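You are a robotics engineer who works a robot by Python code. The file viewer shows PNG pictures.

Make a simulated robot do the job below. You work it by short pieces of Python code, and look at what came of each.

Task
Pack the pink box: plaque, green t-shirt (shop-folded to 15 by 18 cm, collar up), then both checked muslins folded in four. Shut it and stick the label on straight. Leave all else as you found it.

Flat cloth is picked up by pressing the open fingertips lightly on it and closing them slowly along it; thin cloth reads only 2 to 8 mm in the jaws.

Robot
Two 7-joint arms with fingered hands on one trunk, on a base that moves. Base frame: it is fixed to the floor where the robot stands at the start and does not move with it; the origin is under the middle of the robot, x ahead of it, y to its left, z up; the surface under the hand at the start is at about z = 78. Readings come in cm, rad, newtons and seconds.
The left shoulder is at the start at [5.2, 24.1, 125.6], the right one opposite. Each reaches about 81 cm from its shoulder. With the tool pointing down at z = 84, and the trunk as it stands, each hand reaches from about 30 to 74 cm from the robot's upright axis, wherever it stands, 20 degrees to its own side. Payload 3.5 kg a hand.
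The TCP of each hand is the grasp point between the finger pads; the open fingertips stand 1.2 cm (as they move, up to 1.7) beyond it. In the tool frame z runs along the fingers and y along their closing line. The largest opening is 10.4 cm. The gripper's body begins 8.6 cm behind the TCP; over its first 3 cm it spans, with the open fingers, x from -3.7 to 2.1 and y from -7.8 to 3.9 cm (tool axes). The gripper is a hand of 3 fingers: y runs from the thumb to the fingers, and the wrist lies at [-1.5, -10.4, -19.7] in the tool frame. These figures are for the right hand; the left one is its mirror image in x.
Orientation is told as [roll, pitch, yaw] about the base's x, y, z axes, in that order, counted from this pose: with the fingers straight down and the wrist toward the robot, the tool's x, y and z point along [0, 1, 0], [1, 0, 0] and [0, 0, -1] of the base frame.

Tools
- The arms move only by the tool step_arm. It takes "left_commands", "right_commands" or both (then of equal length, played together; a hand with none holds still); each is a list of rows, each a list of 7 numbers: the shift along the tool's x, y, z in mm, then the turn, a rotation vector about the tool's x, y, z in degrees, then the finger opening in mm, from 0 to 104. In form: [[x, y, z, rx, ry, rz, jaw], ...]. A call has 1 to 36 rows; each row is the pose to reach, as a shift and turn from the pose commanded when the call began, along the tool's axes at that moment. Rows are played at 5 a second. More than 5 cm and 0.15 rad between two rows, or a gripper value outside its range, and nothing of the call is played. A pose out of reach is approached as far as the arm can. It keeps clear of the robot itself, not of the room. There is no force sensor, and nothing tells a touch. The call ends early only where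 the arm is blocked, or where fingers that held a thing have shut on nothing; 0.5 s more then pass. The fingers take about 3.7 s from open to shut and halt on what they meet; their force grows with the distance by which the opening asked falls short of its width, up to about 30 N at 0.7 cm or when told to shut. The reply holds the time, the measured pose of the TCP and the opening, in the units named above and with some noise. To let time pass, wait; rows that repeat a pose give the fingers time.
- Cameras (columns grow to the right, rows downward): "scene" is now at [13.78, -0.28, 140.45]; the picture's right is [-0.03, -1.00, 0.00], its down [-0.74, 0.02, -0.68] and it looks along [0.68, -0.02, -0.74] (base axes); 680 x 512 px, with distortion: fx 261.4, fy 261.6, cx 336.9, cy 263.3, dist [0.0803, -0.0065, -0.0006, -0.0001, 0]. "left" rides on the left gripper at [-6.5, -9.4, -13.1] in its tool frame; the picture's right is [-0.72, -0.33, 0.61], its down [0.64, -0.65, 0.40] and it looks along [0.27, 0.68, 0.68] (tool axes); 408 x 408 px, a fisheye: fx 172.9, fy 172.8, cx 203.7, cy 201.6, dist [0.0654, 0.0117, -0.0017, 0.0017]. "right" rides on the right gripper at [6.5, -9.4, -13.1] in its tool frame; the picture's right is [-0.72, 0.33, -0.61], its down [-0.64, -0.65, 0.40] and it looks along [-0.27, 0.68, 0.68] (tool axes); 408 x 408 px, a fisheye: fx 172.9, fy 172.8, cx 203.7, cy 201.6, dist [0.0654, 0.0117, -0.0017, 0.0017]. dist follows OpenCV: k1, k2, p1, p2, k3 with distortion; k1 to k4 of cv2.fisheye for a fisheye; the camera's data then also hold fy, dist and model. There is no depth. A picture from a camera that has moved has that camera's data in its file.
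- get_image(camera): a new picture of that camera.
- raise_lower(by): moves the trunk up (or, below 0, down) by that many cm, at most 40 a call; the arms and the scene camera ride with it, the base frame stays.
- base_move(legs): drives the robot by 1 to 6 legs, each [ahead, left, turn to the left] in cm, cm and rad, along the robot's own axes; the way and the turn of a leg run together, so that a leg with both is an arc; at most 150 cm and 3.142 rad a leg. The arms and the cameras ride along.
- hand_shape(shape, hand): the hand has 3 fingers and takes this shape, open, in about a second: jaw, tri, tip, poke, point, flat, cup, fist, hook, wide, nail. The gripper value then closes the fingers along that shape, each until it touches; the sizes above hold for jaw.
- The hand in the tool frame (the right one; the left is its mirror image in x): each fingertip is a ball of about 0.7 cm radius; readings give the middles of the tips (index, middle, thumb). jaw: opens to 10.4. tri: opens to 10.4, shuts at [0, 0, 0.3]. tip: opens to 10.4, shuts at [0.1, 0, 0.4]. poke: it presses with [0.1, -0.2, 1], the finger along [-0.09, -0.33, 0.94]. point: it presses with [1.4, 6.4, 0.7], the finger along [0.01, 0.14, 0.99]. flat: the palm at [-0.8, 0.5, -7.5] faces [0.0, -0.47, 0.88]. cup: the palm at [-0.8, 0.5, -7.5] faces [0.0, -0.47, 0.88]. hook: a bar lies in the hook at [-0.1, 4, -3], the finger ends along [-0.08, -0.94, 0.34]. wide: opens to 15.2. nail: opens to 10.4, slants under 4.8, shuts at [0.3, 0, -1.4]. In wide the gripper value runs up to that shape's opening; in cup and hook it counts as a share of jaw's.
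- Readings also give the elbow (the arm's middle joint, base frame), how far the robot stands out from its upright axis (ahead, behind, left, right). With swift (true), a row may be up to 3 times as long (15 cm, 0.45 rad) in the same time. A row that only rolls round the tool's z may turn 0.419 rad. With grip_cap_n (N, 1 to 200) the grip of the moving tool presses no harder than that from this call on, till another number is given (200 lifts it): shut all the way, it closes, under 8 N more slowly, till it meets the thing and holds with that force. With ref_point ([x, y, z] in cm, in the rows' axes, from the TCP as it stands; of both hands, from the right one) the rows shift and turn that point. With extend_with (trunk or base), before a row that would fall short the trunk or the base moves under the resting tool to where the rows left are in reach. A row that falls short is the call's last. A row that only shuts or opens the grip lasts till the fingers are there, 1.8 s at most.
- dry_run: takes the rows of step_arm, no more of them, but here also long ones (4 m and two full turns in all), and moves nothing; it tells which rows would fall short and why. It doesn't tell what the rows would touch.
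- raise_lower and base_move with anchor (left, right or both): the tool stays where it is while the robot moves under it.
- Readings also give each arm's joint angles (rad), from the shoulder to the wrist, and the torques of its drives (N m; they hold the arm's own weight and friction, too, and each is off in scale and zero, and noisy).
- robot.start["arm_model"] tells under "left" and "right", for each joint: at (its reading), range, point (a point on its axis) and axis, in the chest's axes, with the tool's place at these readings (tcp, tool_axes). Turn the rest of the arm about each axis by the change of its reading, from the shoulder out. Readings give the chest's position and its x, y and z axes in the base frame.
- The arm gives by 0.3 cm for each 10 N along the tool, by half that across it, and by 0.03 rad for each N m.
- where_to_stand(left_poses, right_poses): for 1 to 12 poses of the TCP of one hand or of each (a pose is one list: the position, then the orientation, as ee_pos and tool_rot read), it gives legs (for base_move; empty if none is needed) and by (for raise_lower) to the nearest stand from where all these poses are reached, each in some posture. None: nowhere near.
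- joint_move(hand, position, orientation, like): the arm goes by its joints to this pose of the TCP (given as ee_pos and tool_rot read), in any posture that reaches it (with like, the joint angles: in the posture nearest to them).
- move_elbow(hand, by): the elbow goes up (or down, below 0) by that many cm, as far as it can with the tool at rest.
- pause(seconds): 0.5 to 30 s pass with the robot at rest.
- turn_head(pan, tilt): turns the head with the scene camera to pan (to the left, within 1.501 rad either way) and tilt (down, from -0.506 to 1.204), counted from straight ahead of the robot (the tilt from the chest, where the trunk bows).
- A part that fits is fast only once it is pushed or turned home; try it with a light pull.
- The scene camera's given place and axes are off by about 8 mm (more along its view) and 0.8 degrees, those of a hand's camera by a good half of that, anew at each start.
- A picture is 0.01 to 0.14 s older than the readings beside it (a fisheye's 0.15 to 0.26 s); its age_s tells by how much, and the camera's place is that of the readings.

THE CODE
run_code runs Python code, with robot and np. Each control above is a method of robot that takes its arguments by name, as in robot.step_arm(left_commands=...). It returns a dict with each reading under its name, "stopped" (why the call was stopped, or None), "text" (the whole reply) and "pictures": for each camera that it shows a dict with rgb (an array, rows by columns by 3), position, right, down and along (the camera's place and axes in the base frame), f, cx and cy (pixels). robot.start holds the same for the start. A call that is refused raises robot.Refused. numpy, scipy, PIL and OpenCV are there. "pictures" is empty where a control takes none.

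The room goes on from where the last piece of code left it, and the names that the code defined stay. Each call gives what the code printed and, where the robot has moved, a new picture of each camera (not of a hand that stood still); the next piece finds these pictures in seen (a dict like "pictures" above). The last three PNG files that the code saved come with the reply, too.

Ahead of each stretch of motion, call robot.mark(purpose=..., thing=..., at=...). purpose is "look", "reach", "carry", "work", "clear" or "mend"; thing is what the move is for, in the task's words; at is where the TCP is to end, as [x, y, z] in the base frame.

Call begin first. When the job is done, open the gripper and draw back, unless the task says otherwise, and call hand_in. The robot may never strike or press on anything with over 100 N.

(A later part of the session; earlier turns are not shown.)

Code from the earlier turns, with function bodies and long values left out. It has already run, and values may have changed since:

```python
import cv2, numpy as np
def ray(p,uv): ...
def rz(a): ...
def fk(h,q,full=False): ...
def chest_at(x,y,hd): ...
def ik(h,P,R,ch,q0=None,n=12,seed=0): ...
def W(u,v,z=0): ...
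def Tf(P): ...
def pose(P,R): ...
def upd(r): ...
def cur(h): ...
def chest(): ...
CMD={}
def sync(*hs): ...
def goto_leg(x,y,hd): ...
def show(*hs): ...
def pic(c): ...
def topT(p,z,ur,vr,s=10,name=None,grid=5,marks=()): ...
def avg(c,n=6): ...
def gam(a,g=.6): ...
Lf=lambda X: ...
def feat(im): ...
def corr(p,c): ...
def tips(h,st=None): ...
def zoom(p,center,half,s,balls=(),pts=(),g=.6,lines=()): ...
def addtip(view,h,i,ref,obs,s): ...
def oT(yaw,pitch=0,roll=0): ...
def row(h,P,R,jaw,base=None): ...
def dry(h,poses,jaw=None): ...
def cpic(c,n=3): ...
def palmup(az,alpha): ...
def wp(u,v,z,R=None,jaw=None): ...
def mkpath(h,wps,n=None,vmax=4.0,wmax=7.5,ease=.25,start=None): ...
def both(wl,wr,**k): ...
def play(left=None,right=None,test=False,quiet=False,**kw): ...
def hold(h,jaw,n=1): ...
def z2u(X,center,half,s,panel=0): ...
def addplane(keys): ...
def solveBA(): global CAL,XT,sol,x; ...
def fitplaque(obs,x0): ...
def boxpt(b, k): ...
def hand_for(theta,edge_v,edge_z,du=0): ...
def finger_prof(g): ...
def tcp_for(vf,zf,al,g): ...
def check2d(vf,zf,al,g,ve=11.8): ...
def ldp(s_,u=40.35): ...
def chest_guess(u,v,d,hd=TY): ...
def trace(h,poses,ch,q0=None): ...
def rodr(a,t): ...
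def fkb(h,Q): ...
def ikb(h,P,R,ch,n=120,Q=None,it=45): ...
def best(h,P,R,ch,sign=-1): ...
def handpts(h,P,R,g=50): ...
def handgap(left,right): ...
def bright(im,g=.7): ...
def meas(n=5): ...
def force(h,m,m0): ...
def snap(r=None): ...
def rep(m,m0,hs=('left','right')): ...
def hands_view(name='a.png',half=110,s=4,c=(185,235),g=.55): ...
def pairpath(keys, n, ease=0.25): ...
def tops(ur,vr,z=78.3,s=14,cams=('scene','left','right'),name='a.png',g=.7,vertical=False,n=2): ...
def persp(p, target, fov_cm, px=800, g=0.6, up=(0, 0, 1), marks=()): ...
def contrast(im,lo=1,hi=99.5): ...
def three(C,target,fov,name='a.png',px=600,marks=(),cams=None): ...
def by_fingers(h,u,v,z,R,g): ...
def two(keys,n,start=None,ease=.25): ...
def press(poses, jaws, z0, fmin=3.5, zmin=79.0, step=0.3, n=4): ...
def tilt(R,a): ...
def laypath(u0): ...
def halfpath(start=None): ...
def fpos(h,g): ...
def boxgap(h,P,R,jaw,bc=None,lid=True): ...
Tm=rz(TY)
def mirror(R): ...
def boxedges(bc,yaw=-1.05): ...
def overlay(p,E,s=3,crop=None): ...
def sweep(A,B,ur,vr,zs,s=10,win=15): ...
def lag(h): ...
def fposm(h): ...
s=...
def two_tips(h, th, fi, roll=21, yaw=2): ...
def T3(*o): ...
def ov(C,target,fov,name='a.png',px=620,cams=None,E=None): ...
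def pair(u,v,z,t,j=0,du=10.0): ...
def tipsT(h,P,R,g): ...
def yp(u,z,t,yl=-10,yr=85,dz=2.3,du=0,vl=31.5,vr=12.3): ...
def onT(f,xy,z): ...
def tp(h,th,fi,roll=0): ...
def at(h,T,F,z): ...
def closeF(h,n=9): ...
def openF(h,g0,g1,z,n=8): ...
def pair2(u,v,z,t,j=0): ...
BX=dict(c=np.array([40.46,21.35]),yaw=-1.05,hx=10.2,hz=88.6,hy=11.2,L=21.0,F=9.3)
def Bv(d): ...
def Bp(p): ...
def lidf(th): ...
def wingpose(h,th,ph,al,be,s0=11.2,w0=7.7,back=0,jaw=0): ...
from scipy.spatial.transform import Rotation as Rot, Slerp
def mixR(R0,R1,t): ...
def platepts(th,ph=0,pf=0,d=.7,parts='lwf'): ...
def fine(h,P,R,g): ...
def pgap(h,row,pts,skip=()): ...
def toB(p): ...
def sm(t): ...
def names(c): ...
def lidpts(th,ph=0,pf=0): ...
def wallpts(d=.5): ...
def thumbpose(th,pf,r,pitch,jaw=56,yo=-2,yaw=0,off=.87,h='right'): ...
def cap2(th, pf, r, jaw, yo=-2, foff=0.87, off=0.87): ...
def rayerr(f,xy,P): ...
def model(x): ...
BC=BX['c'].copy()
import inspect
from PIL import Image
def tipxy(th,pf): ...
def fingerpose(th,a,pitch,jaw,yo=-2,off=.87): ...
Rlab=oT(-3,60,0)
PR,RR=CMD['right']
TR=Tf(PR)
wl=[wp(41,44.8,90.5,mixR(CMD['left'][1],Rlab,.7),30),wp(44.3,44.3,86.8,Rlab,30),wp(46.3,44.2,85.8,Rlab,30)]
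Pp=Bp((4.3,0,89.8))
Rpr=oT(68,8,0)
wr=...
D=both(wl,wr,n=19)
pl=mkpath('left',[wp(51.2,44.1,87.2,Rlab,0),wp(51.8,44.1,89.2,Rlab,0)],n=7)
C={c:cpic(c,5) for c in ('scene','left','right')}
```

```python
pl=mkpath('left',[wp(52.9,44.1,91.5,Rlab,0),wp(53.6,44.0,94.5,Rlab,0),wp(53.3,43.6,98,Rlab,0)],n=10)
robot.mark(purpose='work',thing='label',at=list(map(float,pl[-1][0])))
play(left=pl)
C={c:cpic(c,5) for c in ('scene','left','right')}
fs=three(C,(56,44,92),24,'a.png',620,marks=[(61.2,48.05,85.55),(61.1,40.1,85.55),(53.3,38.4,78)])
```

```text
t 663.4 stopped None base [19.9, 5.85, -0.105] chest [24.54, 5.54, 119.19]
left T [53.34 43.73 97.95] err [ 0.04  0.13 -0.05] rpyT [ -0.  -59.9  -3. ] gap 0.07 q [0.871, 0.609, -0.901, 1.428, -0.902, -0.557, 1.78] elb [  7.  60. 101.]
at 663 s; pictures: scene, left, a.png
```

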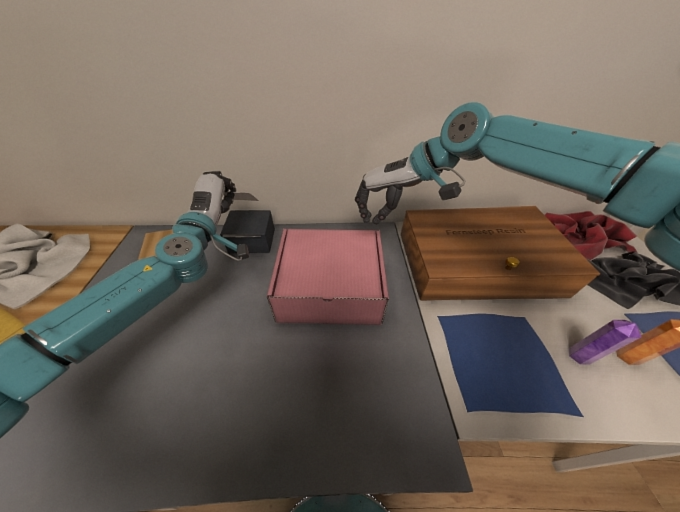

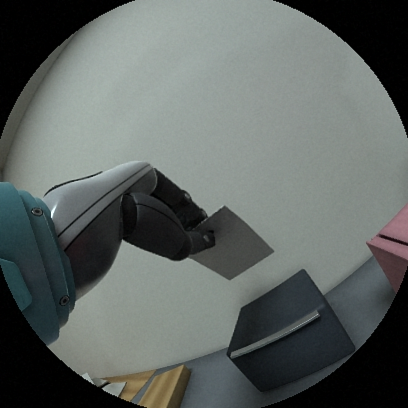

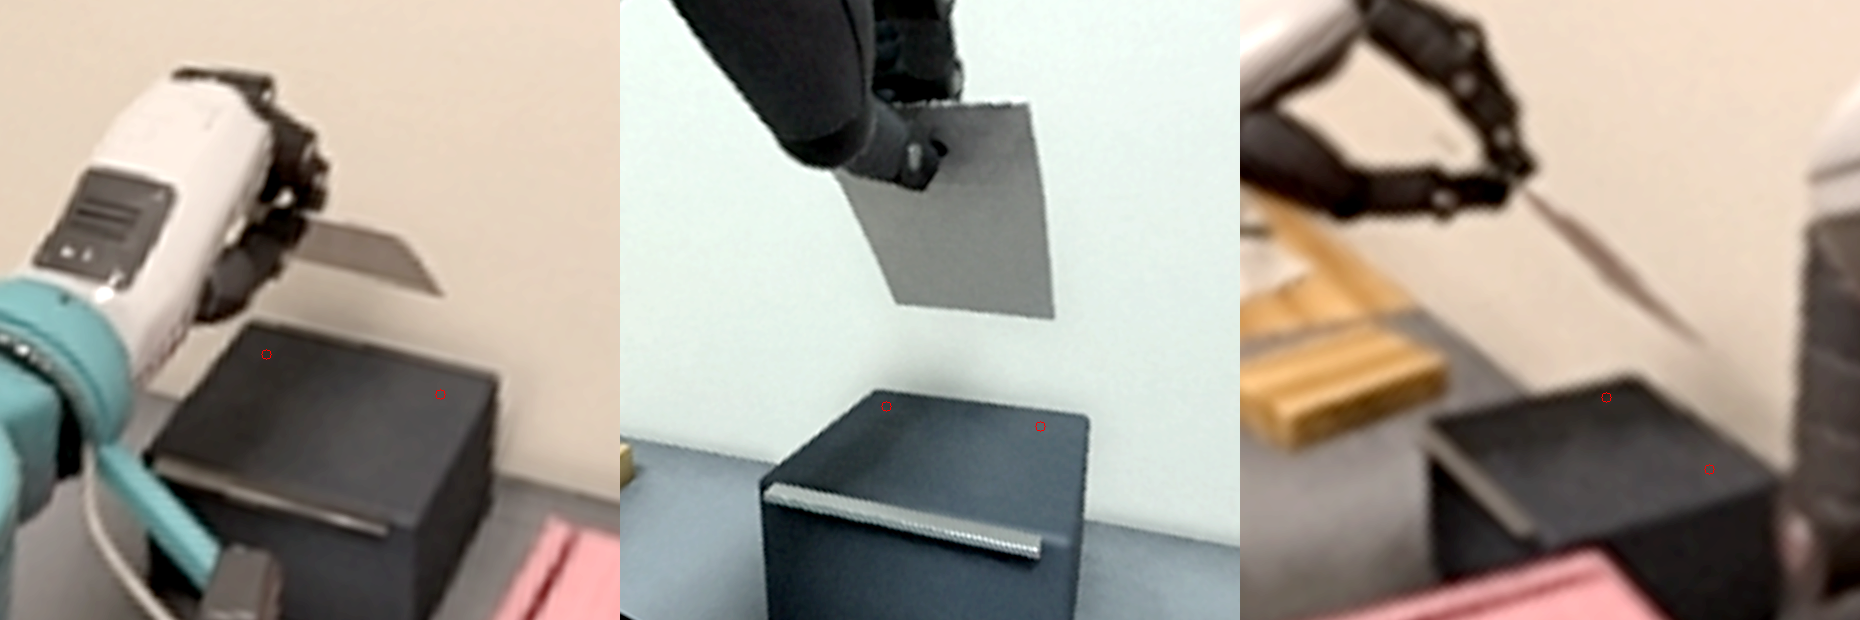

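```python
C={c:cpic(c,8) for c in ('scene','left','right')}
fs=three(C,(57,43,95),15,'a.png',620)
fb=three(C,(39,21,87),36,'b.png',930,cams=['scene','right'],marks=[Tf(Bp((x,y,z))) for x in (-10.6,10.6) for y in (-12.5,12.5) for z in (88.3,78)])
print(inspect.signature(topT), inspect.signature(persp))
```

```text
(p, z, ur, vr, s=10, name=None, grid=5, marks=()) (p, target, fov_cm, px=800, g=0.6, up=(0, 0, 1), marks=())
at 663 s; pictures: a.png, b.png
```

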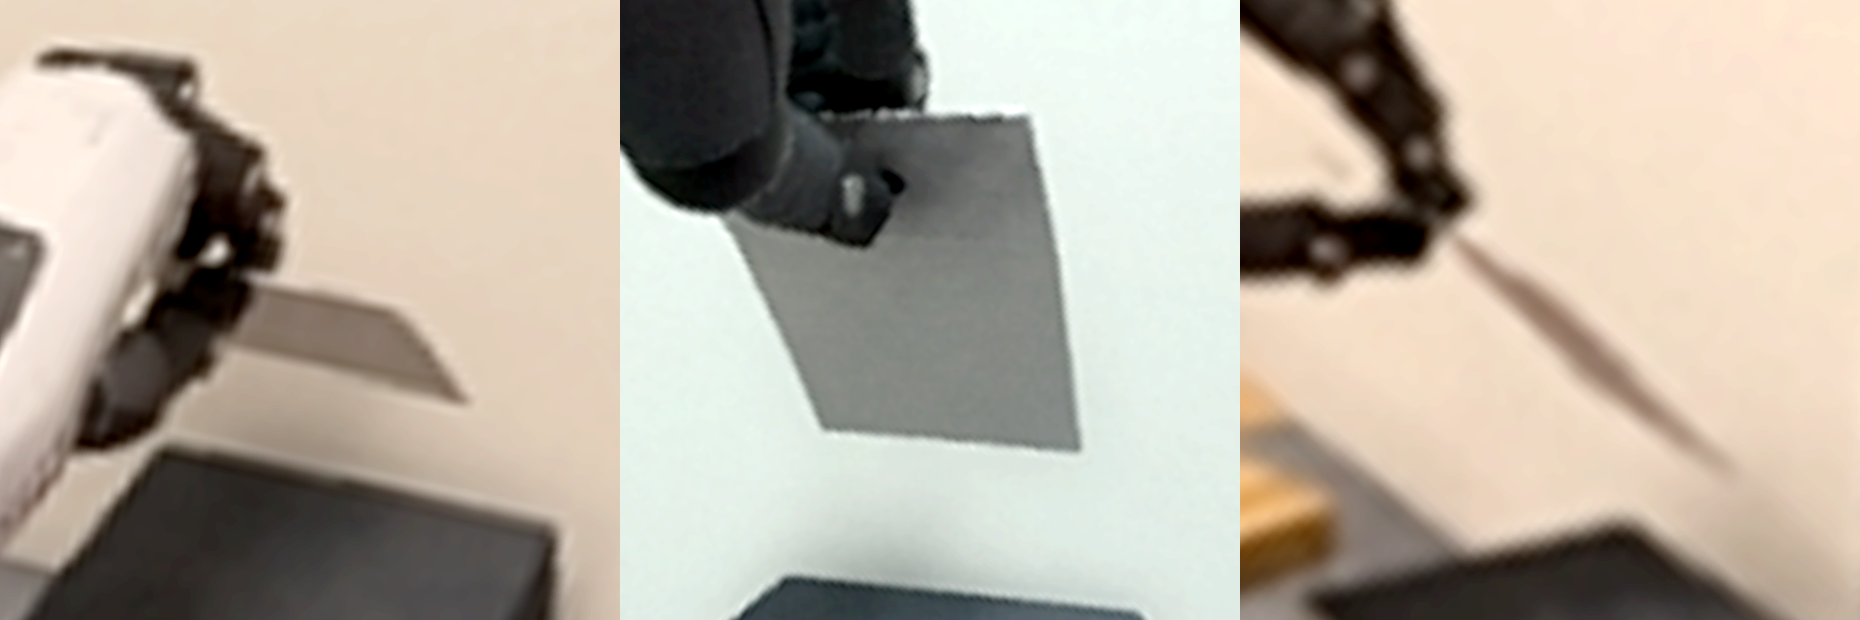

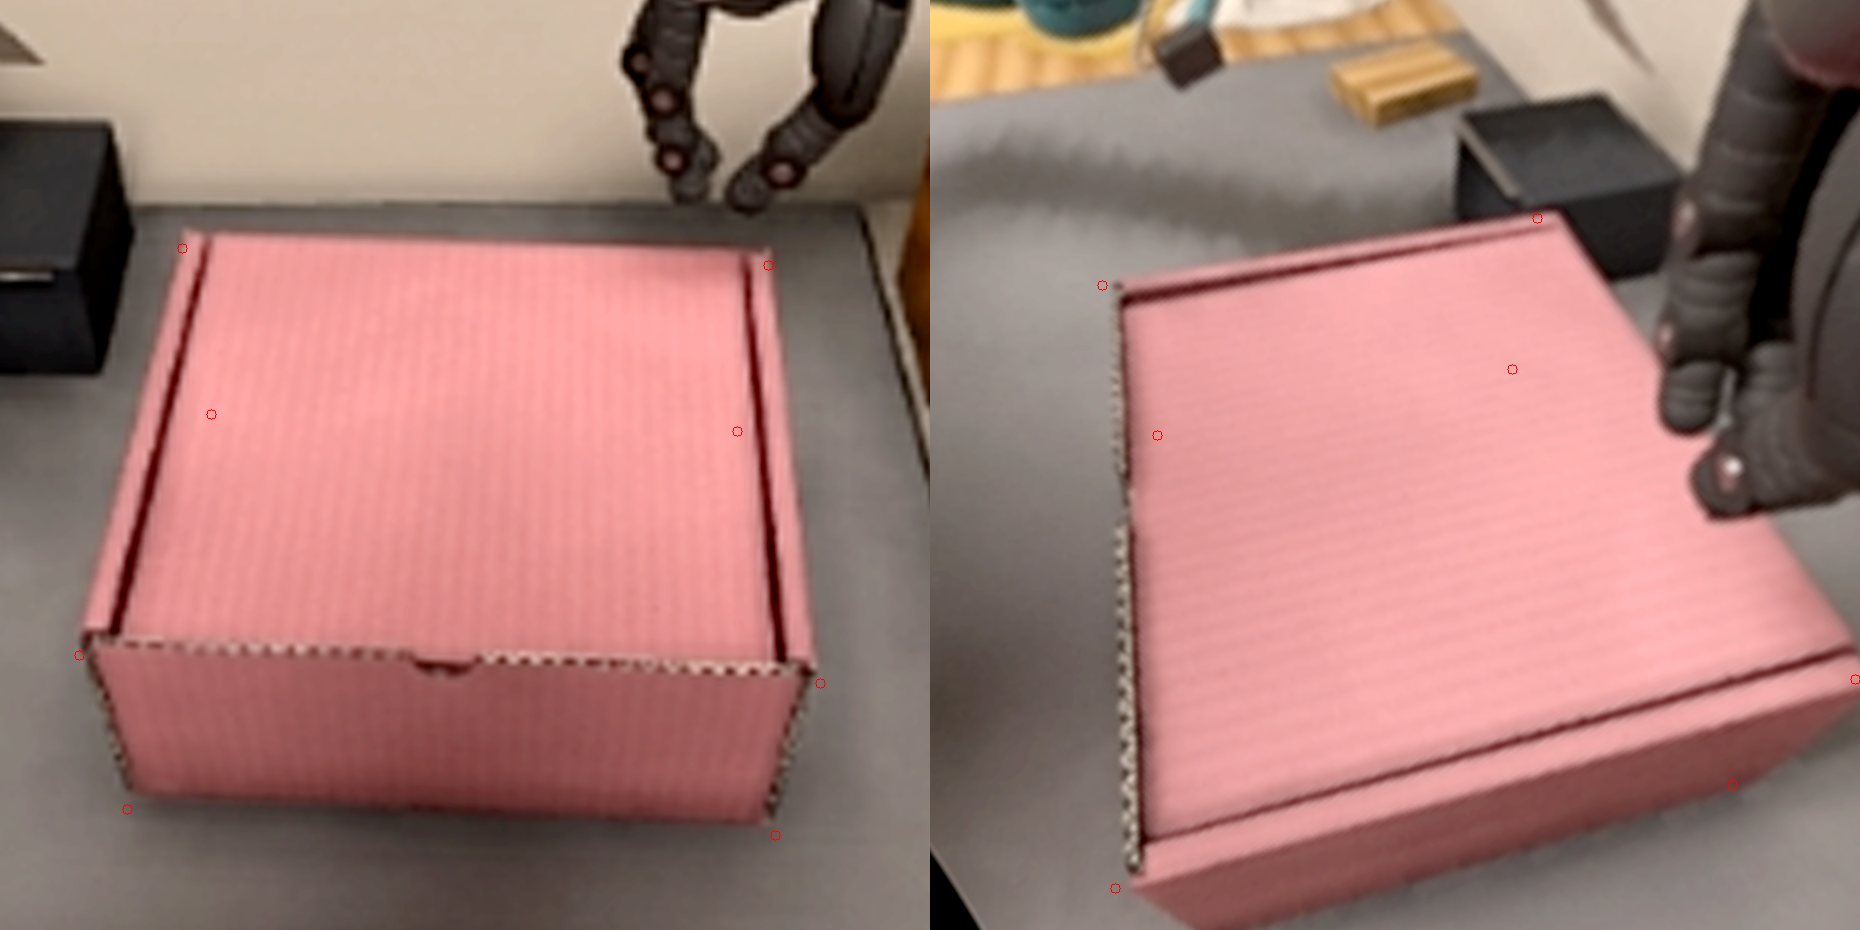

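```python
from scipy.optimize import least_squares
r0=fs[1]((1029-620,117)); print(r0)
def rayres(ray,P):
    o,d=np.array(ray[0]),np.array(ray[1]); d=d/np.linalg.norm(d); v=P-o; return v-d*(v@d)
# box
obs=[(fb[0]((84,634)),(-10.6,12.5,'t')),(fb[0]((815,668)),(-10.6,-12.5,'t')),(fb[0]((186,231)),(10.6,12.5,'t')),(fb[0]((770,249)),(10.6,-12.5,'t')),(fb[0]((128,792)),(-10.6,12.5,'b')),(fb[0]((772,824)),(-10.6,-12.5,'b')),
     (fb[1]((1114-930,283)),(-10.6,12.5,'t')),(fb[1]((1556-930,211)),(10.6,12.5,'t')),(fb[1]((1130-930,878)),(-10.6,-12.5,'t'))]
def bres(x,obs):
    o=[]
    for ray,(a,b,k) in obs:
        q=rz(x[2])@np.array([a*x[4],b*x[5],0]); o+=list(rayres(ray,W(x[0]+q[0],x[1]+q[1],x[3] if k=='t' else 78)))
    return o+[(x[4]-1)*3,(x[5]-1)*3,(x[3]-88.4)*.3]
for nm,ob in (('all',obs),('scene',obs[:6]),('right',obs[6:])):
    s=least_squares(bres,[39.5,21,-3.4,88.3,1,1],args=(ob,)); print(nm,s.x.round(2),np.abs(s.fun).max().round(2))
print('NR',T3(fs[0]((398,312)),fs[1]((1029-620,117))),'FR',T3(fs[0]((470,402)),fs[1]((1082-620,451)),fs[2]((1742-1240,478))))
PLc,RLc=cur('left')
lobs=[(fs[0]((398,312)),(0,-1)),(fs[1]((1029-620,117)),(0,-1)),(fs[0]((470,402)),(1,-1)),(fs[1]((1082-620,451)),(1,-1)),(fs[1]((822-620,429)),(1,1)),(fs[2]((1742-1240,478)),(1,-1))]
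def labpt(x,a,b):
    R=rz(x[3])@Rot.from_euler('y',x[4],degrees=True).as_matrix()@Rot.from_euler('x',x[5],degrees=True).as_matrix()
    return W(*(x[:3]+R@np.array([a*x[6],b*x[7]/2,0])))
def lres(x):
    o=[]
    for ray,(a,b) in lobs: o+=list(rayres(ray,labpt(x,a,b)))
    o+=list(rayres(fs[1]((733-620,222)),labpt(x,x[8],1)))+list(rayres(fs[1]((850-620,118)),labpt(x,0,x[9])))+list(rayres(fs[0]((222,338)),labpt(x,1,x[10])))+list(rayres(fs[0]((255,282)),labpt(x,0,x[11])))
    return o+[(x[6]-11.5)*.5,(x[7]-7.8)*.5]
s=least_squares(lres,[52.4,43.7,98.6,0,40,0,11.4,7.8,.3,0,0,0]); print(s.x.round(2),np.abs(s.fun).max().round(2))
LAB=np.array([(labpt(s.x,a,b)-PLc)@RLc for a,b in ((0,1),(0,-1),(1,-1),(1,1))]); print(LAB.round(2)); print([Tf(labpt(s.x,a,b)).round(2) for a,b in ((0,1),(0,-1),(1,-1),(1,1))])
```

```text
({'position': array([76.73, 17.73, 96.16]), 'right': array([ 0.25, -0.77, -0.59]), 'down': array([ 0.12,  0.63, -0.77]), 'along': array([0.96, 0.13, 0.25]), 'f': 172.9, 'cx': 203.7, 'cy': 201.6, 'fy': 172.8, 'dist': array([ 0.07,  0.01, -0.  ,  0.  ]), 'model': 'fisheye', 'age_s': 0.205, 'rgb': array([[[0, 0, 0],
        [1, 1, 1],
        [1, 1, 1],
        ...,
        [2, 2, 1],
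        [0, 0, 1],
        [2, 2, 2]],

       [[0, 0, 1],
        [0, 0, 0],
        [0, 0, 0],
        ...,
        [0, 1, 1],
        [0, 0, 0],
        [1, 1, 0]],

       [[1, 1, 1],
        [0, 0, 1],
        [1, 1, 1],
        ...,
        [0, 1, 0],
        [0, 0, 0],
        [1, 1, 1]],

       ...,

       [[1, 1, 1],
        [1, 1, 1],
        [0, 0, 0],
        ...,
        [0, 0, 0],
        [0, 1, 0],
        [1, 2, 1]],

       [[1, 1, 0],
        [1, 2, 1],
        [1, 1, 0],
        ...,
        [0, 0, 0],
        [0, 0, 0],
        [1, 1, 0]],

       [[1, 1, 1],
        [1, 1, 1],
        [1, 1, 1],
        ...,
        [1, 1, 1],
        [0, 0, 0],
        [1, 1, 1]]], shape=(408, 408, 3), dtype=uint8)}, array([224.62, 205.25]))
Traceback (most recent call last):
  File "code287", line 14, in <module>
    s=least_squares(bres,[39.5,21,-3.4,88.3,1,1],args=(ob,)); print(nm,s.x.round(2),np.abs(s.fun).max().round(2))
  File "code287", line 11, in bres
    q=rz(x[2])@np.array([a*x[4],b*x[5],0]); o+=list(rayres(ray,W(x[0]+q[0],x[1]+q[1],x[3] if k=='t' else 78)))
                                                    ~~~~~~^^^^^^^^^^^^^^^^^^^^^^^^^^^^^^^^^^^^^^^^^^^^^^^^^^^
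  File "code287", line 4, in rayres
    o,d=np.array(ray[0]),np.array(ray[1]); d=d/np.linalg.norm(d); v=P-o; return v-d*(v@d)
                                                                    ~^~
TypeError: unsupported operand type(s) for -: 'float' and 'dict'
at 663 s; pictures: none, as the robot has not moved
```

```python
print(ray(*r0))
def rayres(pk,P):
    r=ray(*pk)
    if isinstance(r,tuple): o,d=np.array(r[0]),np.array(r[1])
    else: o,d=np.array(pk[0]['position']),np.array(r)
    d=d.ravel()/np.linalg.norm(d); v=P-o; return v-d*(v@d)
for nm,ob in (('all',obs),('scene',obs[:6]),('right',obs[6:])):
    s=least_squares(bres,[39.5,21,-3.4,88.3,1,1],args=(ob,)); print(nm,s.x.round(2),np.abs(s.fun).max().round(2))
print('NR',T3(fs[0]((398,312)),fs[1]((1029-620,117))),'FR',T3(fs[0]((470,402)),fs[1]((1082-620,451)),fs[2]((1742-1240,478))))
PLc,RLc=cur('left')
lobs=[(fs[0]((398,312)),(0,-1)),(fs[1]((1029-620,117)),(0,-1)),(fs[0]((470,402)),(1,-1)),(fs[1]((1082-620,451)),(1,-1)),(fs[1]((822-620,429)),(1,1)),(fs[2]((1742-1240,478)),(1,-1))]
def labpt(x,a,b):
    R=rz(x[3])@Rot.from_euler('y',x[4],degrees=True).as_matrix()@Rot.from_euler('x',x[5],degrees=True).as_matrix()
    return W(*(x[:3]+R@np.array([a*x[6],b*x[7]/2,0])))
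def lres(x):
    o=[]
    for pk_,(a,b) in lobs: o+=list(rayres(pk_,labpt(x,a,b)))
    o+=list(rayres(fs[1]((733-620,222)),labpt(x,x[8],1)))+list(rayres(fs[1]((850-620,118)),labpt(x,0,x[9])))+list(rayres(fs[0]((222,338)),labpt(x,1,x[10])))+list(rayres(fs[0]((255,282)),labpt(x,0,x[11])))
    return o+[(x[6]-11.5)*.5,(x[7]-7.8)*.5]
s=least_squares(lres,[52.4,43.7,98.6,0,40,0,11.4,7.8,.3,0,0,0]); print(s.x.round(2),np.abs(s.fun).max().round(2))
LAB=np.array([(labpt(s.x,a,b)-PLc)@RLc for a,b in ((0,1),(0,-1),(1,-1),(1,1))]); print(LAB.round(2)); print([Tf(labpt(s.x,a,b)).round(2) for a,b in ((0,1),(0,-1),(1,-1),(1,1))])
```

```text
[[0.99 0.05 0.16]]
all [39.86 21.05 -3.75 88.49  1.01  1.  ] 0.14
scene [39.89 21.05 -3.85 88.48  1.01  1.  ] 0.1
right [39.84 21.03 -3.52 88.48  1.02  0.99] 0.1
NR (array([52.02, 39.53, 98.59]), array([0.39, 0.39])) FR (array([60.42, 39.72, 91.01]), array([0.17, 0.13, 0.06]))
[52.   43.19 98.79  1.7  41.88  3.74 11.45  7.42  0.26  0.01  0.89 -0.2 ] 0.42
[[ 3.09  0.15 -1.77]
 [-4.32 -0.02 -1.34]
 [-3.62 -2.36  9.85]
 [ 3.79 -2.2   9.42]]
[array([52.05, 46.89, 98.97]), array([51.95, 39.48, 98.61]), array([60.47, 39.73, 90.96]), array([60.57, 47.15, 91.32])]
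at 663 s; pictures: none, as the robot has not moved
```

```python
BX['c']=np.array([39.87,21.05]); BX['yaw']=-3.7
try: BC[:]=BX['c']
except Exception as e: print(e)
WP=wallpts()
def lres2(x):
    o=[]
    for pk_,(a,b) in [lobs[i] for i in (1,3,4)]: o+=list(rayres(pk_,labpt(x,a,b)))
    o+=list(.3*rayres(lobs[5][0],labpt(x,1,-1)))+list(.3*rayres(lobs[2][0],labpt(x,1,-1)))
    o+=list(rayres(fs[1]((733-620,222)),labpt(x,x[8],1)))+list(rayres(fs[1]((850-620,118)),labpt(x,0,x[9])))
    A=labpt(x,0,0); n=np.cross(labpt(x,1,0)-A,labpt(x,0,1)-A); n/=np.linalg.norm(n)
    return o+[(x[6]-11.5),(x[7]-7.85),.5*(PLc+RLc@np.array([0,-.05,.35])-A)@n]
s2=least_squares(lres2,s.x[:10]); print(s2.x.round(2),np.abs(s2.fun).max().round(2))
LAB2=np.array([(labpt(s2.x,a,b)-PLc)@RLc for a,b in ((0,1),(0,-1),(1,-1),(1,1))]); print(LAB2.round(2))
def labaxes(L):
    lo=(L[2]+L[3]-L[0]-L[1]); lo/=np.linalg.norm(lo); la=(L[0]+L[3]-L[1]-L[2]); la-=lo*(la@lo); la/=np.linalg.norm(la); return np.c_[lo,la,np.cross(lo,la)]
print(labaxes(LAB).round(3)); print(labaxes(LAB2).round(3))
LABm=(LAB+2*LAB2)/3
def labpose(slope,xfar,zfar,yc=0,dyaw=0,droll=0):
    A=Tm@rz(BX['yaw']+dyaw)@Rot.from_euler('y',slope,degrees=True).as_matrix()@Rot.from_euler('x',droll,degrees=True).as_matrix()
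    R=A@labaxes(LABm).T; return Bp((xfar,yc,zfar))-R@((LABm[2]+LABm[3])/2),R
Pp0,Rp0=labpose(33,5.7,89.7); print(Tf(Pp0),toB(Tf(Pp0)),(Tm.T@Rp0).round(2))
T0=Tf(Pp0)
pl=mkpath('left',[wp(48,37,98.5,mixR(Rlab,Rp0,.35),0),wp(40.5,26,97.3,mixR(Rlab,Rp0,.85),0),wp(*T0,Rp0,0)],vmax=2.6)
print(len(pl),[pgap('left',r,WP)[0] for r in pl]); print([round(min((r[0]+LABm@r[1].T)[:,2]),1) for r in pl]); print(handgap(pl,[(CMD['right'][0],CMD['right'][1],4)]))
play(left=pl,test=True)
```

```text
[52.7  43.72 98.96 -1.52 43.96  3.58 11.46  7.74  0.27 -0.06] 0.21
[[ 3.82  0.74 -1.09]
 [-3.91  0.38 -1.03]
 [-3.7  -2.37 10.09]
 [ 4.03 -2.   10.04]]
[[ 0.06  1.   -0.01]
 [-0.2   0.02  0.98]
 [ 0.98 -0.06  0.21]]
[[ 0.02  1.   -0.04]
 [-0.24  0.05  0.97]
 [ 0.97 -0.01  0.24]]
[37.   21.43 95.14] [-2.89  0.19 95.14] [[ 0.07  0.34  0.94]
 [ 1.    0.02 -0.09]
 [-0.05  0.94 -0.34]]
15 [6.7, 6.4, 6.0, 5.7, 5.6, 5.3, 4.9, 4.6, 4.5, 4.6, 4.9, 5.3, 5.0, 4.6, 4.4]
[np.float64(91.0), np.float64(91.2), np.float64(91.4), np.float64(91.7), np.float64(91.9), np.float64(92.1), np.float64(92.1), np.float64(92.0), np.float64(91.9), np.float64(91.7), np.float64(91.5), np.float64(90.8), np.float64(90.2), np.float64(89.8), np.float64(89.7)]
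[20.6 20.1 19.3 18.4 17.5 16.9 15.1 13.1 11.3  9.7  8.4  7.6  7.5  7.5  7.5]
15 rows: every row is in reach
at 663 s; pictures: scene
```

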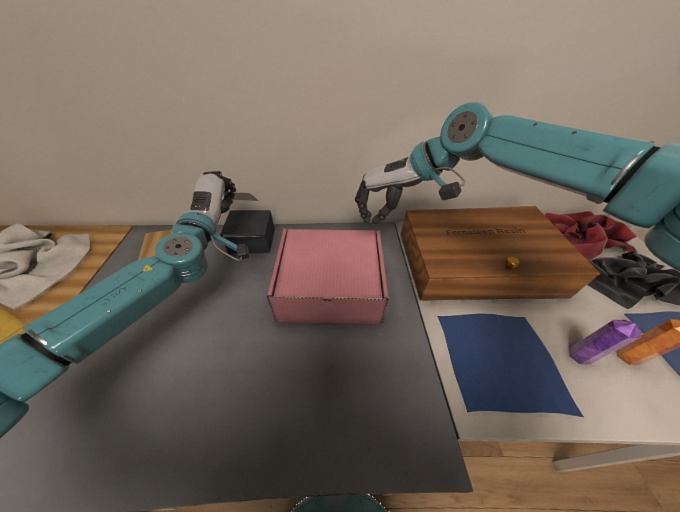

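```python
robot.mark(purpose='carry',thing='label',at=list(map(float,pl[-1][0])))
play(left=pl)
C={c:cpic(c,8) for c in ('scene','left','right')}
PLc,RLc=cur('left'); mk=[Tf(PLc+RLc@q) for q in LABm]
fs=three(C,(41,21,92),17,'a.png',620,marks=mk)
fb=three(C,(39,21,88),36,'b.png',930,cams=['scene','right'])
```

```text
t 666.7 stopped None base [19.9, 5.85, -0.105] chest [24.56, 5.53, 119.12]
left T [37.02 21.53 95.05] err [ 0.02  0.1  -0.09] rpyT [ -6.9 -69.9   2.3] gap 0.07 q [0.595, 0.241, -1.15, 1.669, -1.358, -1.086, 1.693] elb [ 2. 49. 92.]
at 667 s; pictures: scene, left, a.png, b.png
```

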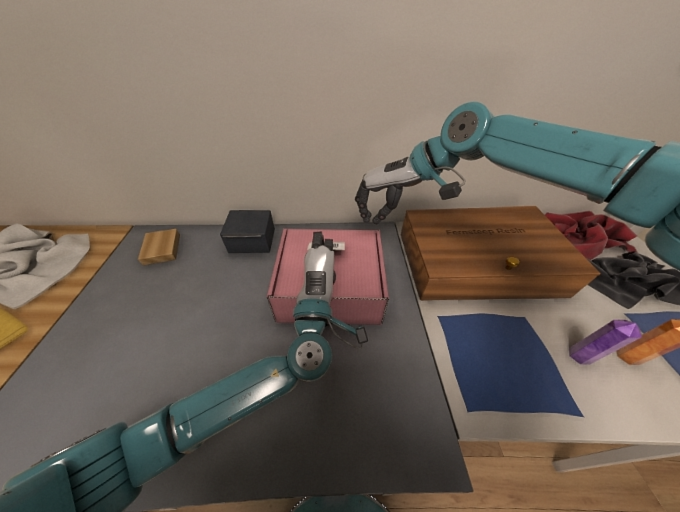

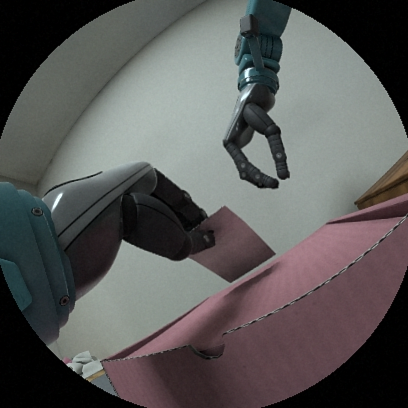

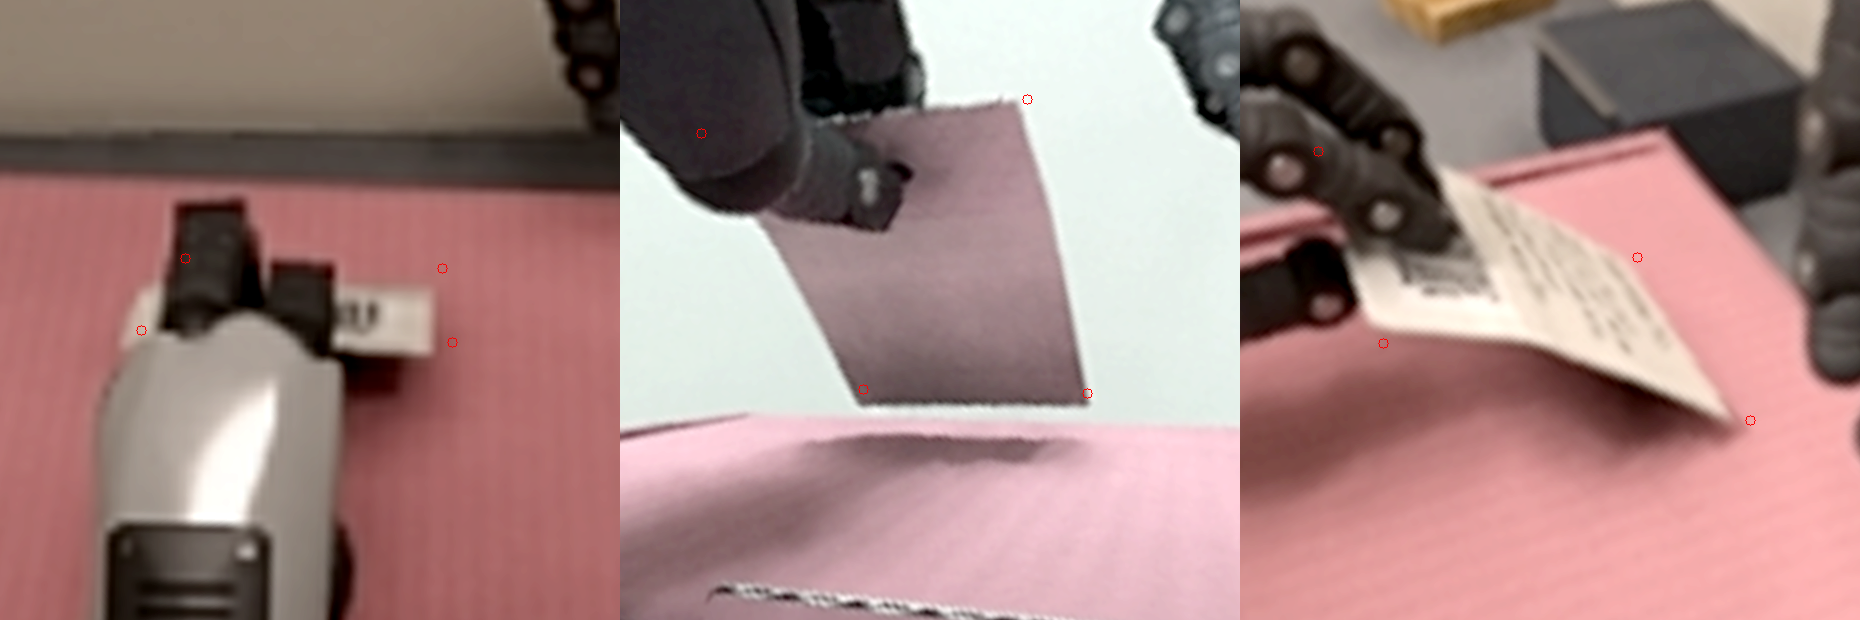

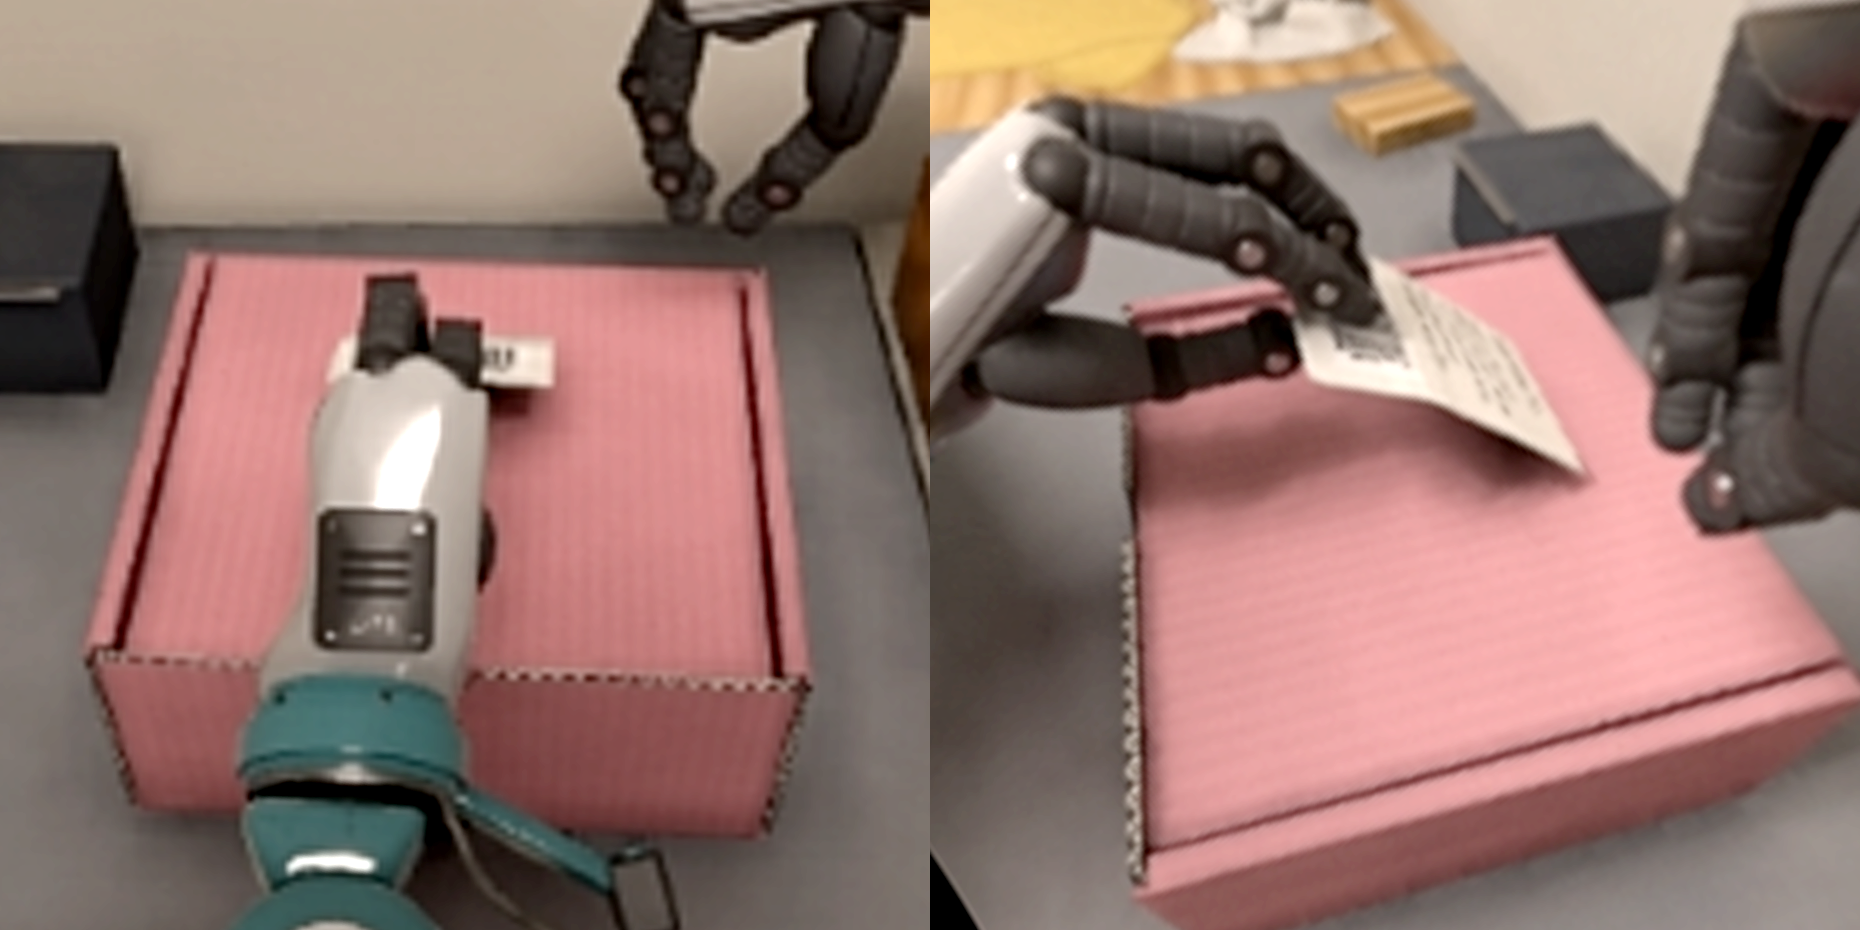

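```python
Q={'NR':T3(fs[0]((433,356)),fs[1]((1016-620,102)),fs[2]((1372-1240,326))),'KR':T3(fs[1]((1052-620,213)),fs[2]((1535-1240,345))),'FR':T3(fs[1]((1088-620,404)),fs[2]((1738-1240,425))),'FL':T3(fs[1]((860-620,404)),fs[2]((1622-1240,260)))}
for k,v in Q.items(): print(k,toB(v[0]),v[1])
# fit a two-piece strip
lo=[(fs[0]((433,356)),(0,-1)),(fs[1]((1016-620,102)),(0,-1)),(fs[2]((1372-1240,326)),(0,-1)),(fs[1]((1052-620,213)),(1,-1)),(fs[2]((1535-1240,345)),(1,-1)),(fs[1]((1088-620,404)),(2,-1)),(fs[2]((1738-1240,425)),(2,-1)),(fs[1]((860-620,404)),(2,1)),(fs[2]((1622-1240,260)),(2,1))]
def sp(x,a,b):
    R=rz(x[3])@Rot.from_euler('x',x[4],degrees=True).as_matrix(); s1,s2=np.radians(x[5:7]); l1=x[7]*min(a,1); l2=(x[9]-x[7])*max(a-1,0)
    return Bp(x[:3]+R@np.array([l1*np.cos(s1)+l2*np.cos(s2),b*x[8]/2,-l1*np.sin(s1)-l2*np.sin(s2)]))
def sres(x):
    o=[]
    for pk_,(a,b) in lo: o+=list(rayres(pk_,sp(x,a,b)))
    o+=list(rayres(fs[1]((820-620,124)),sp(x,0,x[10])))+list(rayres(fs[1]((765-620,222)),sp(x,x[11],1)))+list(rayres(fs[2]((1445-1240,168)),sp(x,x[12],1)))
    return o+[(x[8]-7.8)*.5,(x[9]-11.5)*.5]
s=least_squares(sres,[-4,0,95.8,0,0,25,42,4,7.8,11.5,0,.8,.8]); print(s.x.round(2),np.abs(s.fun).max().round(2)); print([toB(Tf(sp(s.x,a,b))) for a in (0,1,2) for b in (1,-1)])
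print('lid back edge in left cam',toB(T3(fs[1]((750-620,413)),fs[2]((1661-1240,129)))[0]))
print([toB(Tf(t)) for t in tips('left')])
```

```text
NR [-4.07 -3.33 95.76] [0.19 0.19 0.2 ]
KR [-0.45 -3.52 94.26] [0.14 0.14]
FR [ 5.41 -3.64 89.3 ] [0.1 0.1]
FL [ 5.34  4.08 89.23] [0.2 0.2]
[-4.01  0.48 95.74 -1.11 -0.55 22.06 41.13  3.96  7.74 11.53  0.09  0.93  0.94] 0.18
[array([-3.93,  4.35, 95.7 ]), array([-4.08, -3.39, 95.78]), array([-0.26,  4.27, 94.22]), array([-0.41, -3.47, 94.29]), array([ 5.44,  4.11, 89.23]), array([ 5.29, -3.63, 89.31])]
lid back edge in left cam [10.64 11.83 88.54]
[array([-2.37, -0.31, 95.36]), array([-2.44,  1.36, 95.43]), array([-2.89,  0.33, 94.37])]
at 667 s; pictures: none, as the robot has not moved
```

```python
Pq,Rq=CMD['left']; b0=toB(Tf(Pq)); print(b0)
Rq1=rz(.9)@Rq
def lp(x,z,dp,jaw=0,y=b0[1]-.42):
    A=Tm@rz(BX['yaw']); return (Bp((x,y,z)),A@Rot.from_euler('y',dp,degrees=True).as_matrix()@A.T@Rq1,jaw)
key=[lp(-2.75,94.95,0),lp(-2.75,94.3,0),lp(-3.55,93.15,3),lp(-4.02,92.05,6),lp(-4.2,91.0,9)]
wl=[wp(*Tf(p),r,0) for p,r,j in key]
Rpr=oT(80,2,0)
wr=[wp(43.3,15.5,96.5,mixR(CMD['right'][1],Rpr,.6),22),wp(*Tf(Bp((3.7,-.8,94))),Rpr,30),wp(*Tf(Bp((3.7,0,92))),Rpr,30)]
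D=both(wl,wr,n=14)
print([toB(Tf(r[0])) for r in D['left']]); print(handgap(D['left'],D['right'])); print([pgap('left',r,WP)[0] for r in D['left']]); print([toB(t) for t in tipsT('left',*key[-1])])
print([toB(Tf(r[0])) for r in D['right']])
print((Tm.T@key[-1][1]).round(2))
play(**D,test=True)
```

```text
[-2.89  0.19 95.14]
[array([-2.86,  0.11, 95.13]), array([-2.79, -0.11, 95.06]), array([-2.75, -0.23, 94.77]), array([-2.76, -0.23, 94.23]), array([-2.99, -0.23, 93.79]), array([-3.36, -0.23, 93.4 ]), array([-3.62, -0.23, 93.01]), array([-3.82, -0.23, 92.61]), array([-3.97, -0.23, 92.22]), array([-4.07, -0.23, 91.84]), array([-4.15, -0.23, 91.48]), array([-4.18, -0.23, 91.21]), array([-4.2 , -0.23, 91.05]), array([-4.2 , -0.23, 91.  ])]
[7.3 6.8 6.1 5.4 4.9 4.6 4.5 4.5 4.5 4.6 4.6 4.7 4.7 4.7]
[4.4, 4.3, 4.0, 3.5, 3.3, 2.9, 2.5, 2.2, 1.9, 1.6, 1.4, 1.2, 1.1, 1.0]
[array([-3.51, -0.8 , 91.45]), array([-3.53,  0.89, 91.37]), array([-4.27, -0.27, 90.24])]
[array([ 3.74, -9.18, 97.48]), array([ 3.75, -8.72, 97.41]), array([ 3.77, -7.96, 97.26]), array([ 3.78, -6.96, 97.01]), array([ 3.78, -5.93, 96.7 ]), array([ 3.78, -4.9 , 96.35]), array([ 3.76, -3.86, 95.96]), array([ 3.74, -2.85, 95.5 ]), array([ 3.72, -1.88, 94.96]), array([ 3.7 , -1.02, 94.26]), array([ 3.7 , -0.43, 93.36]), array([ 3.7 , -0.16, 92.62]), array([ 3.7 , -0.03, 92.16]), array([ 3.7,  0. , 92. ])]
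[[ 0.05  0.48  0.87]
 [ 1.    0.01 -0.07]
 [-0.04  0.88 -0.48]]
14 rows: every row is in reach
at 667 s; pictures: scene
```

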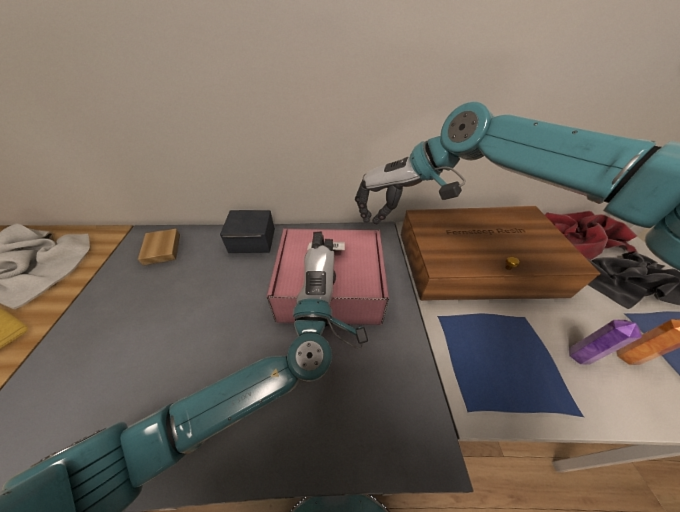

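```python
robot.mark(purpose='carry',thing='label',at=list(map(float,D['left'][-1][0])))
play(**D)
C={c:cpic(c,8) for c in ('scene','left','right')}
mk=[Tf(Bp((x,y,88.45))) for x in (5.5,-6) for y in (3.85,-3.85)]
fs=three(C,(41,21,89.5),18,'a.png',620,marks=mk)
fb=three(C,(39.9,21,88.5),30,'b.png',1000,cams=['right'])
```

```text
t 669.8 stopped None base [19.9, 5.85, -0.105] chest [24.55, 5.54, 119.12]
left T [35.72 21.27 90.98] err [ 0.05  0.18 -0.02] rpyT [ -5.8 -61.4   2.2] gap 0.14 q [0.531, 0.218, -1.131, 1.677, -1.251, -1.087, 1.609] elb [ 1. 49. 92.]
right T [43.59 20.83 92.06] err [0.03 0.01 0.06] rpyT [ 0.  -2.  79.9] gap 2.86 q [1.557, 0.026, -1.492, 0.543, 2.011, -1.082, -1.059] elb [ 18.  -1. 114.]
at 670 s; pictures: scene, right, left, a.png, b.png
```

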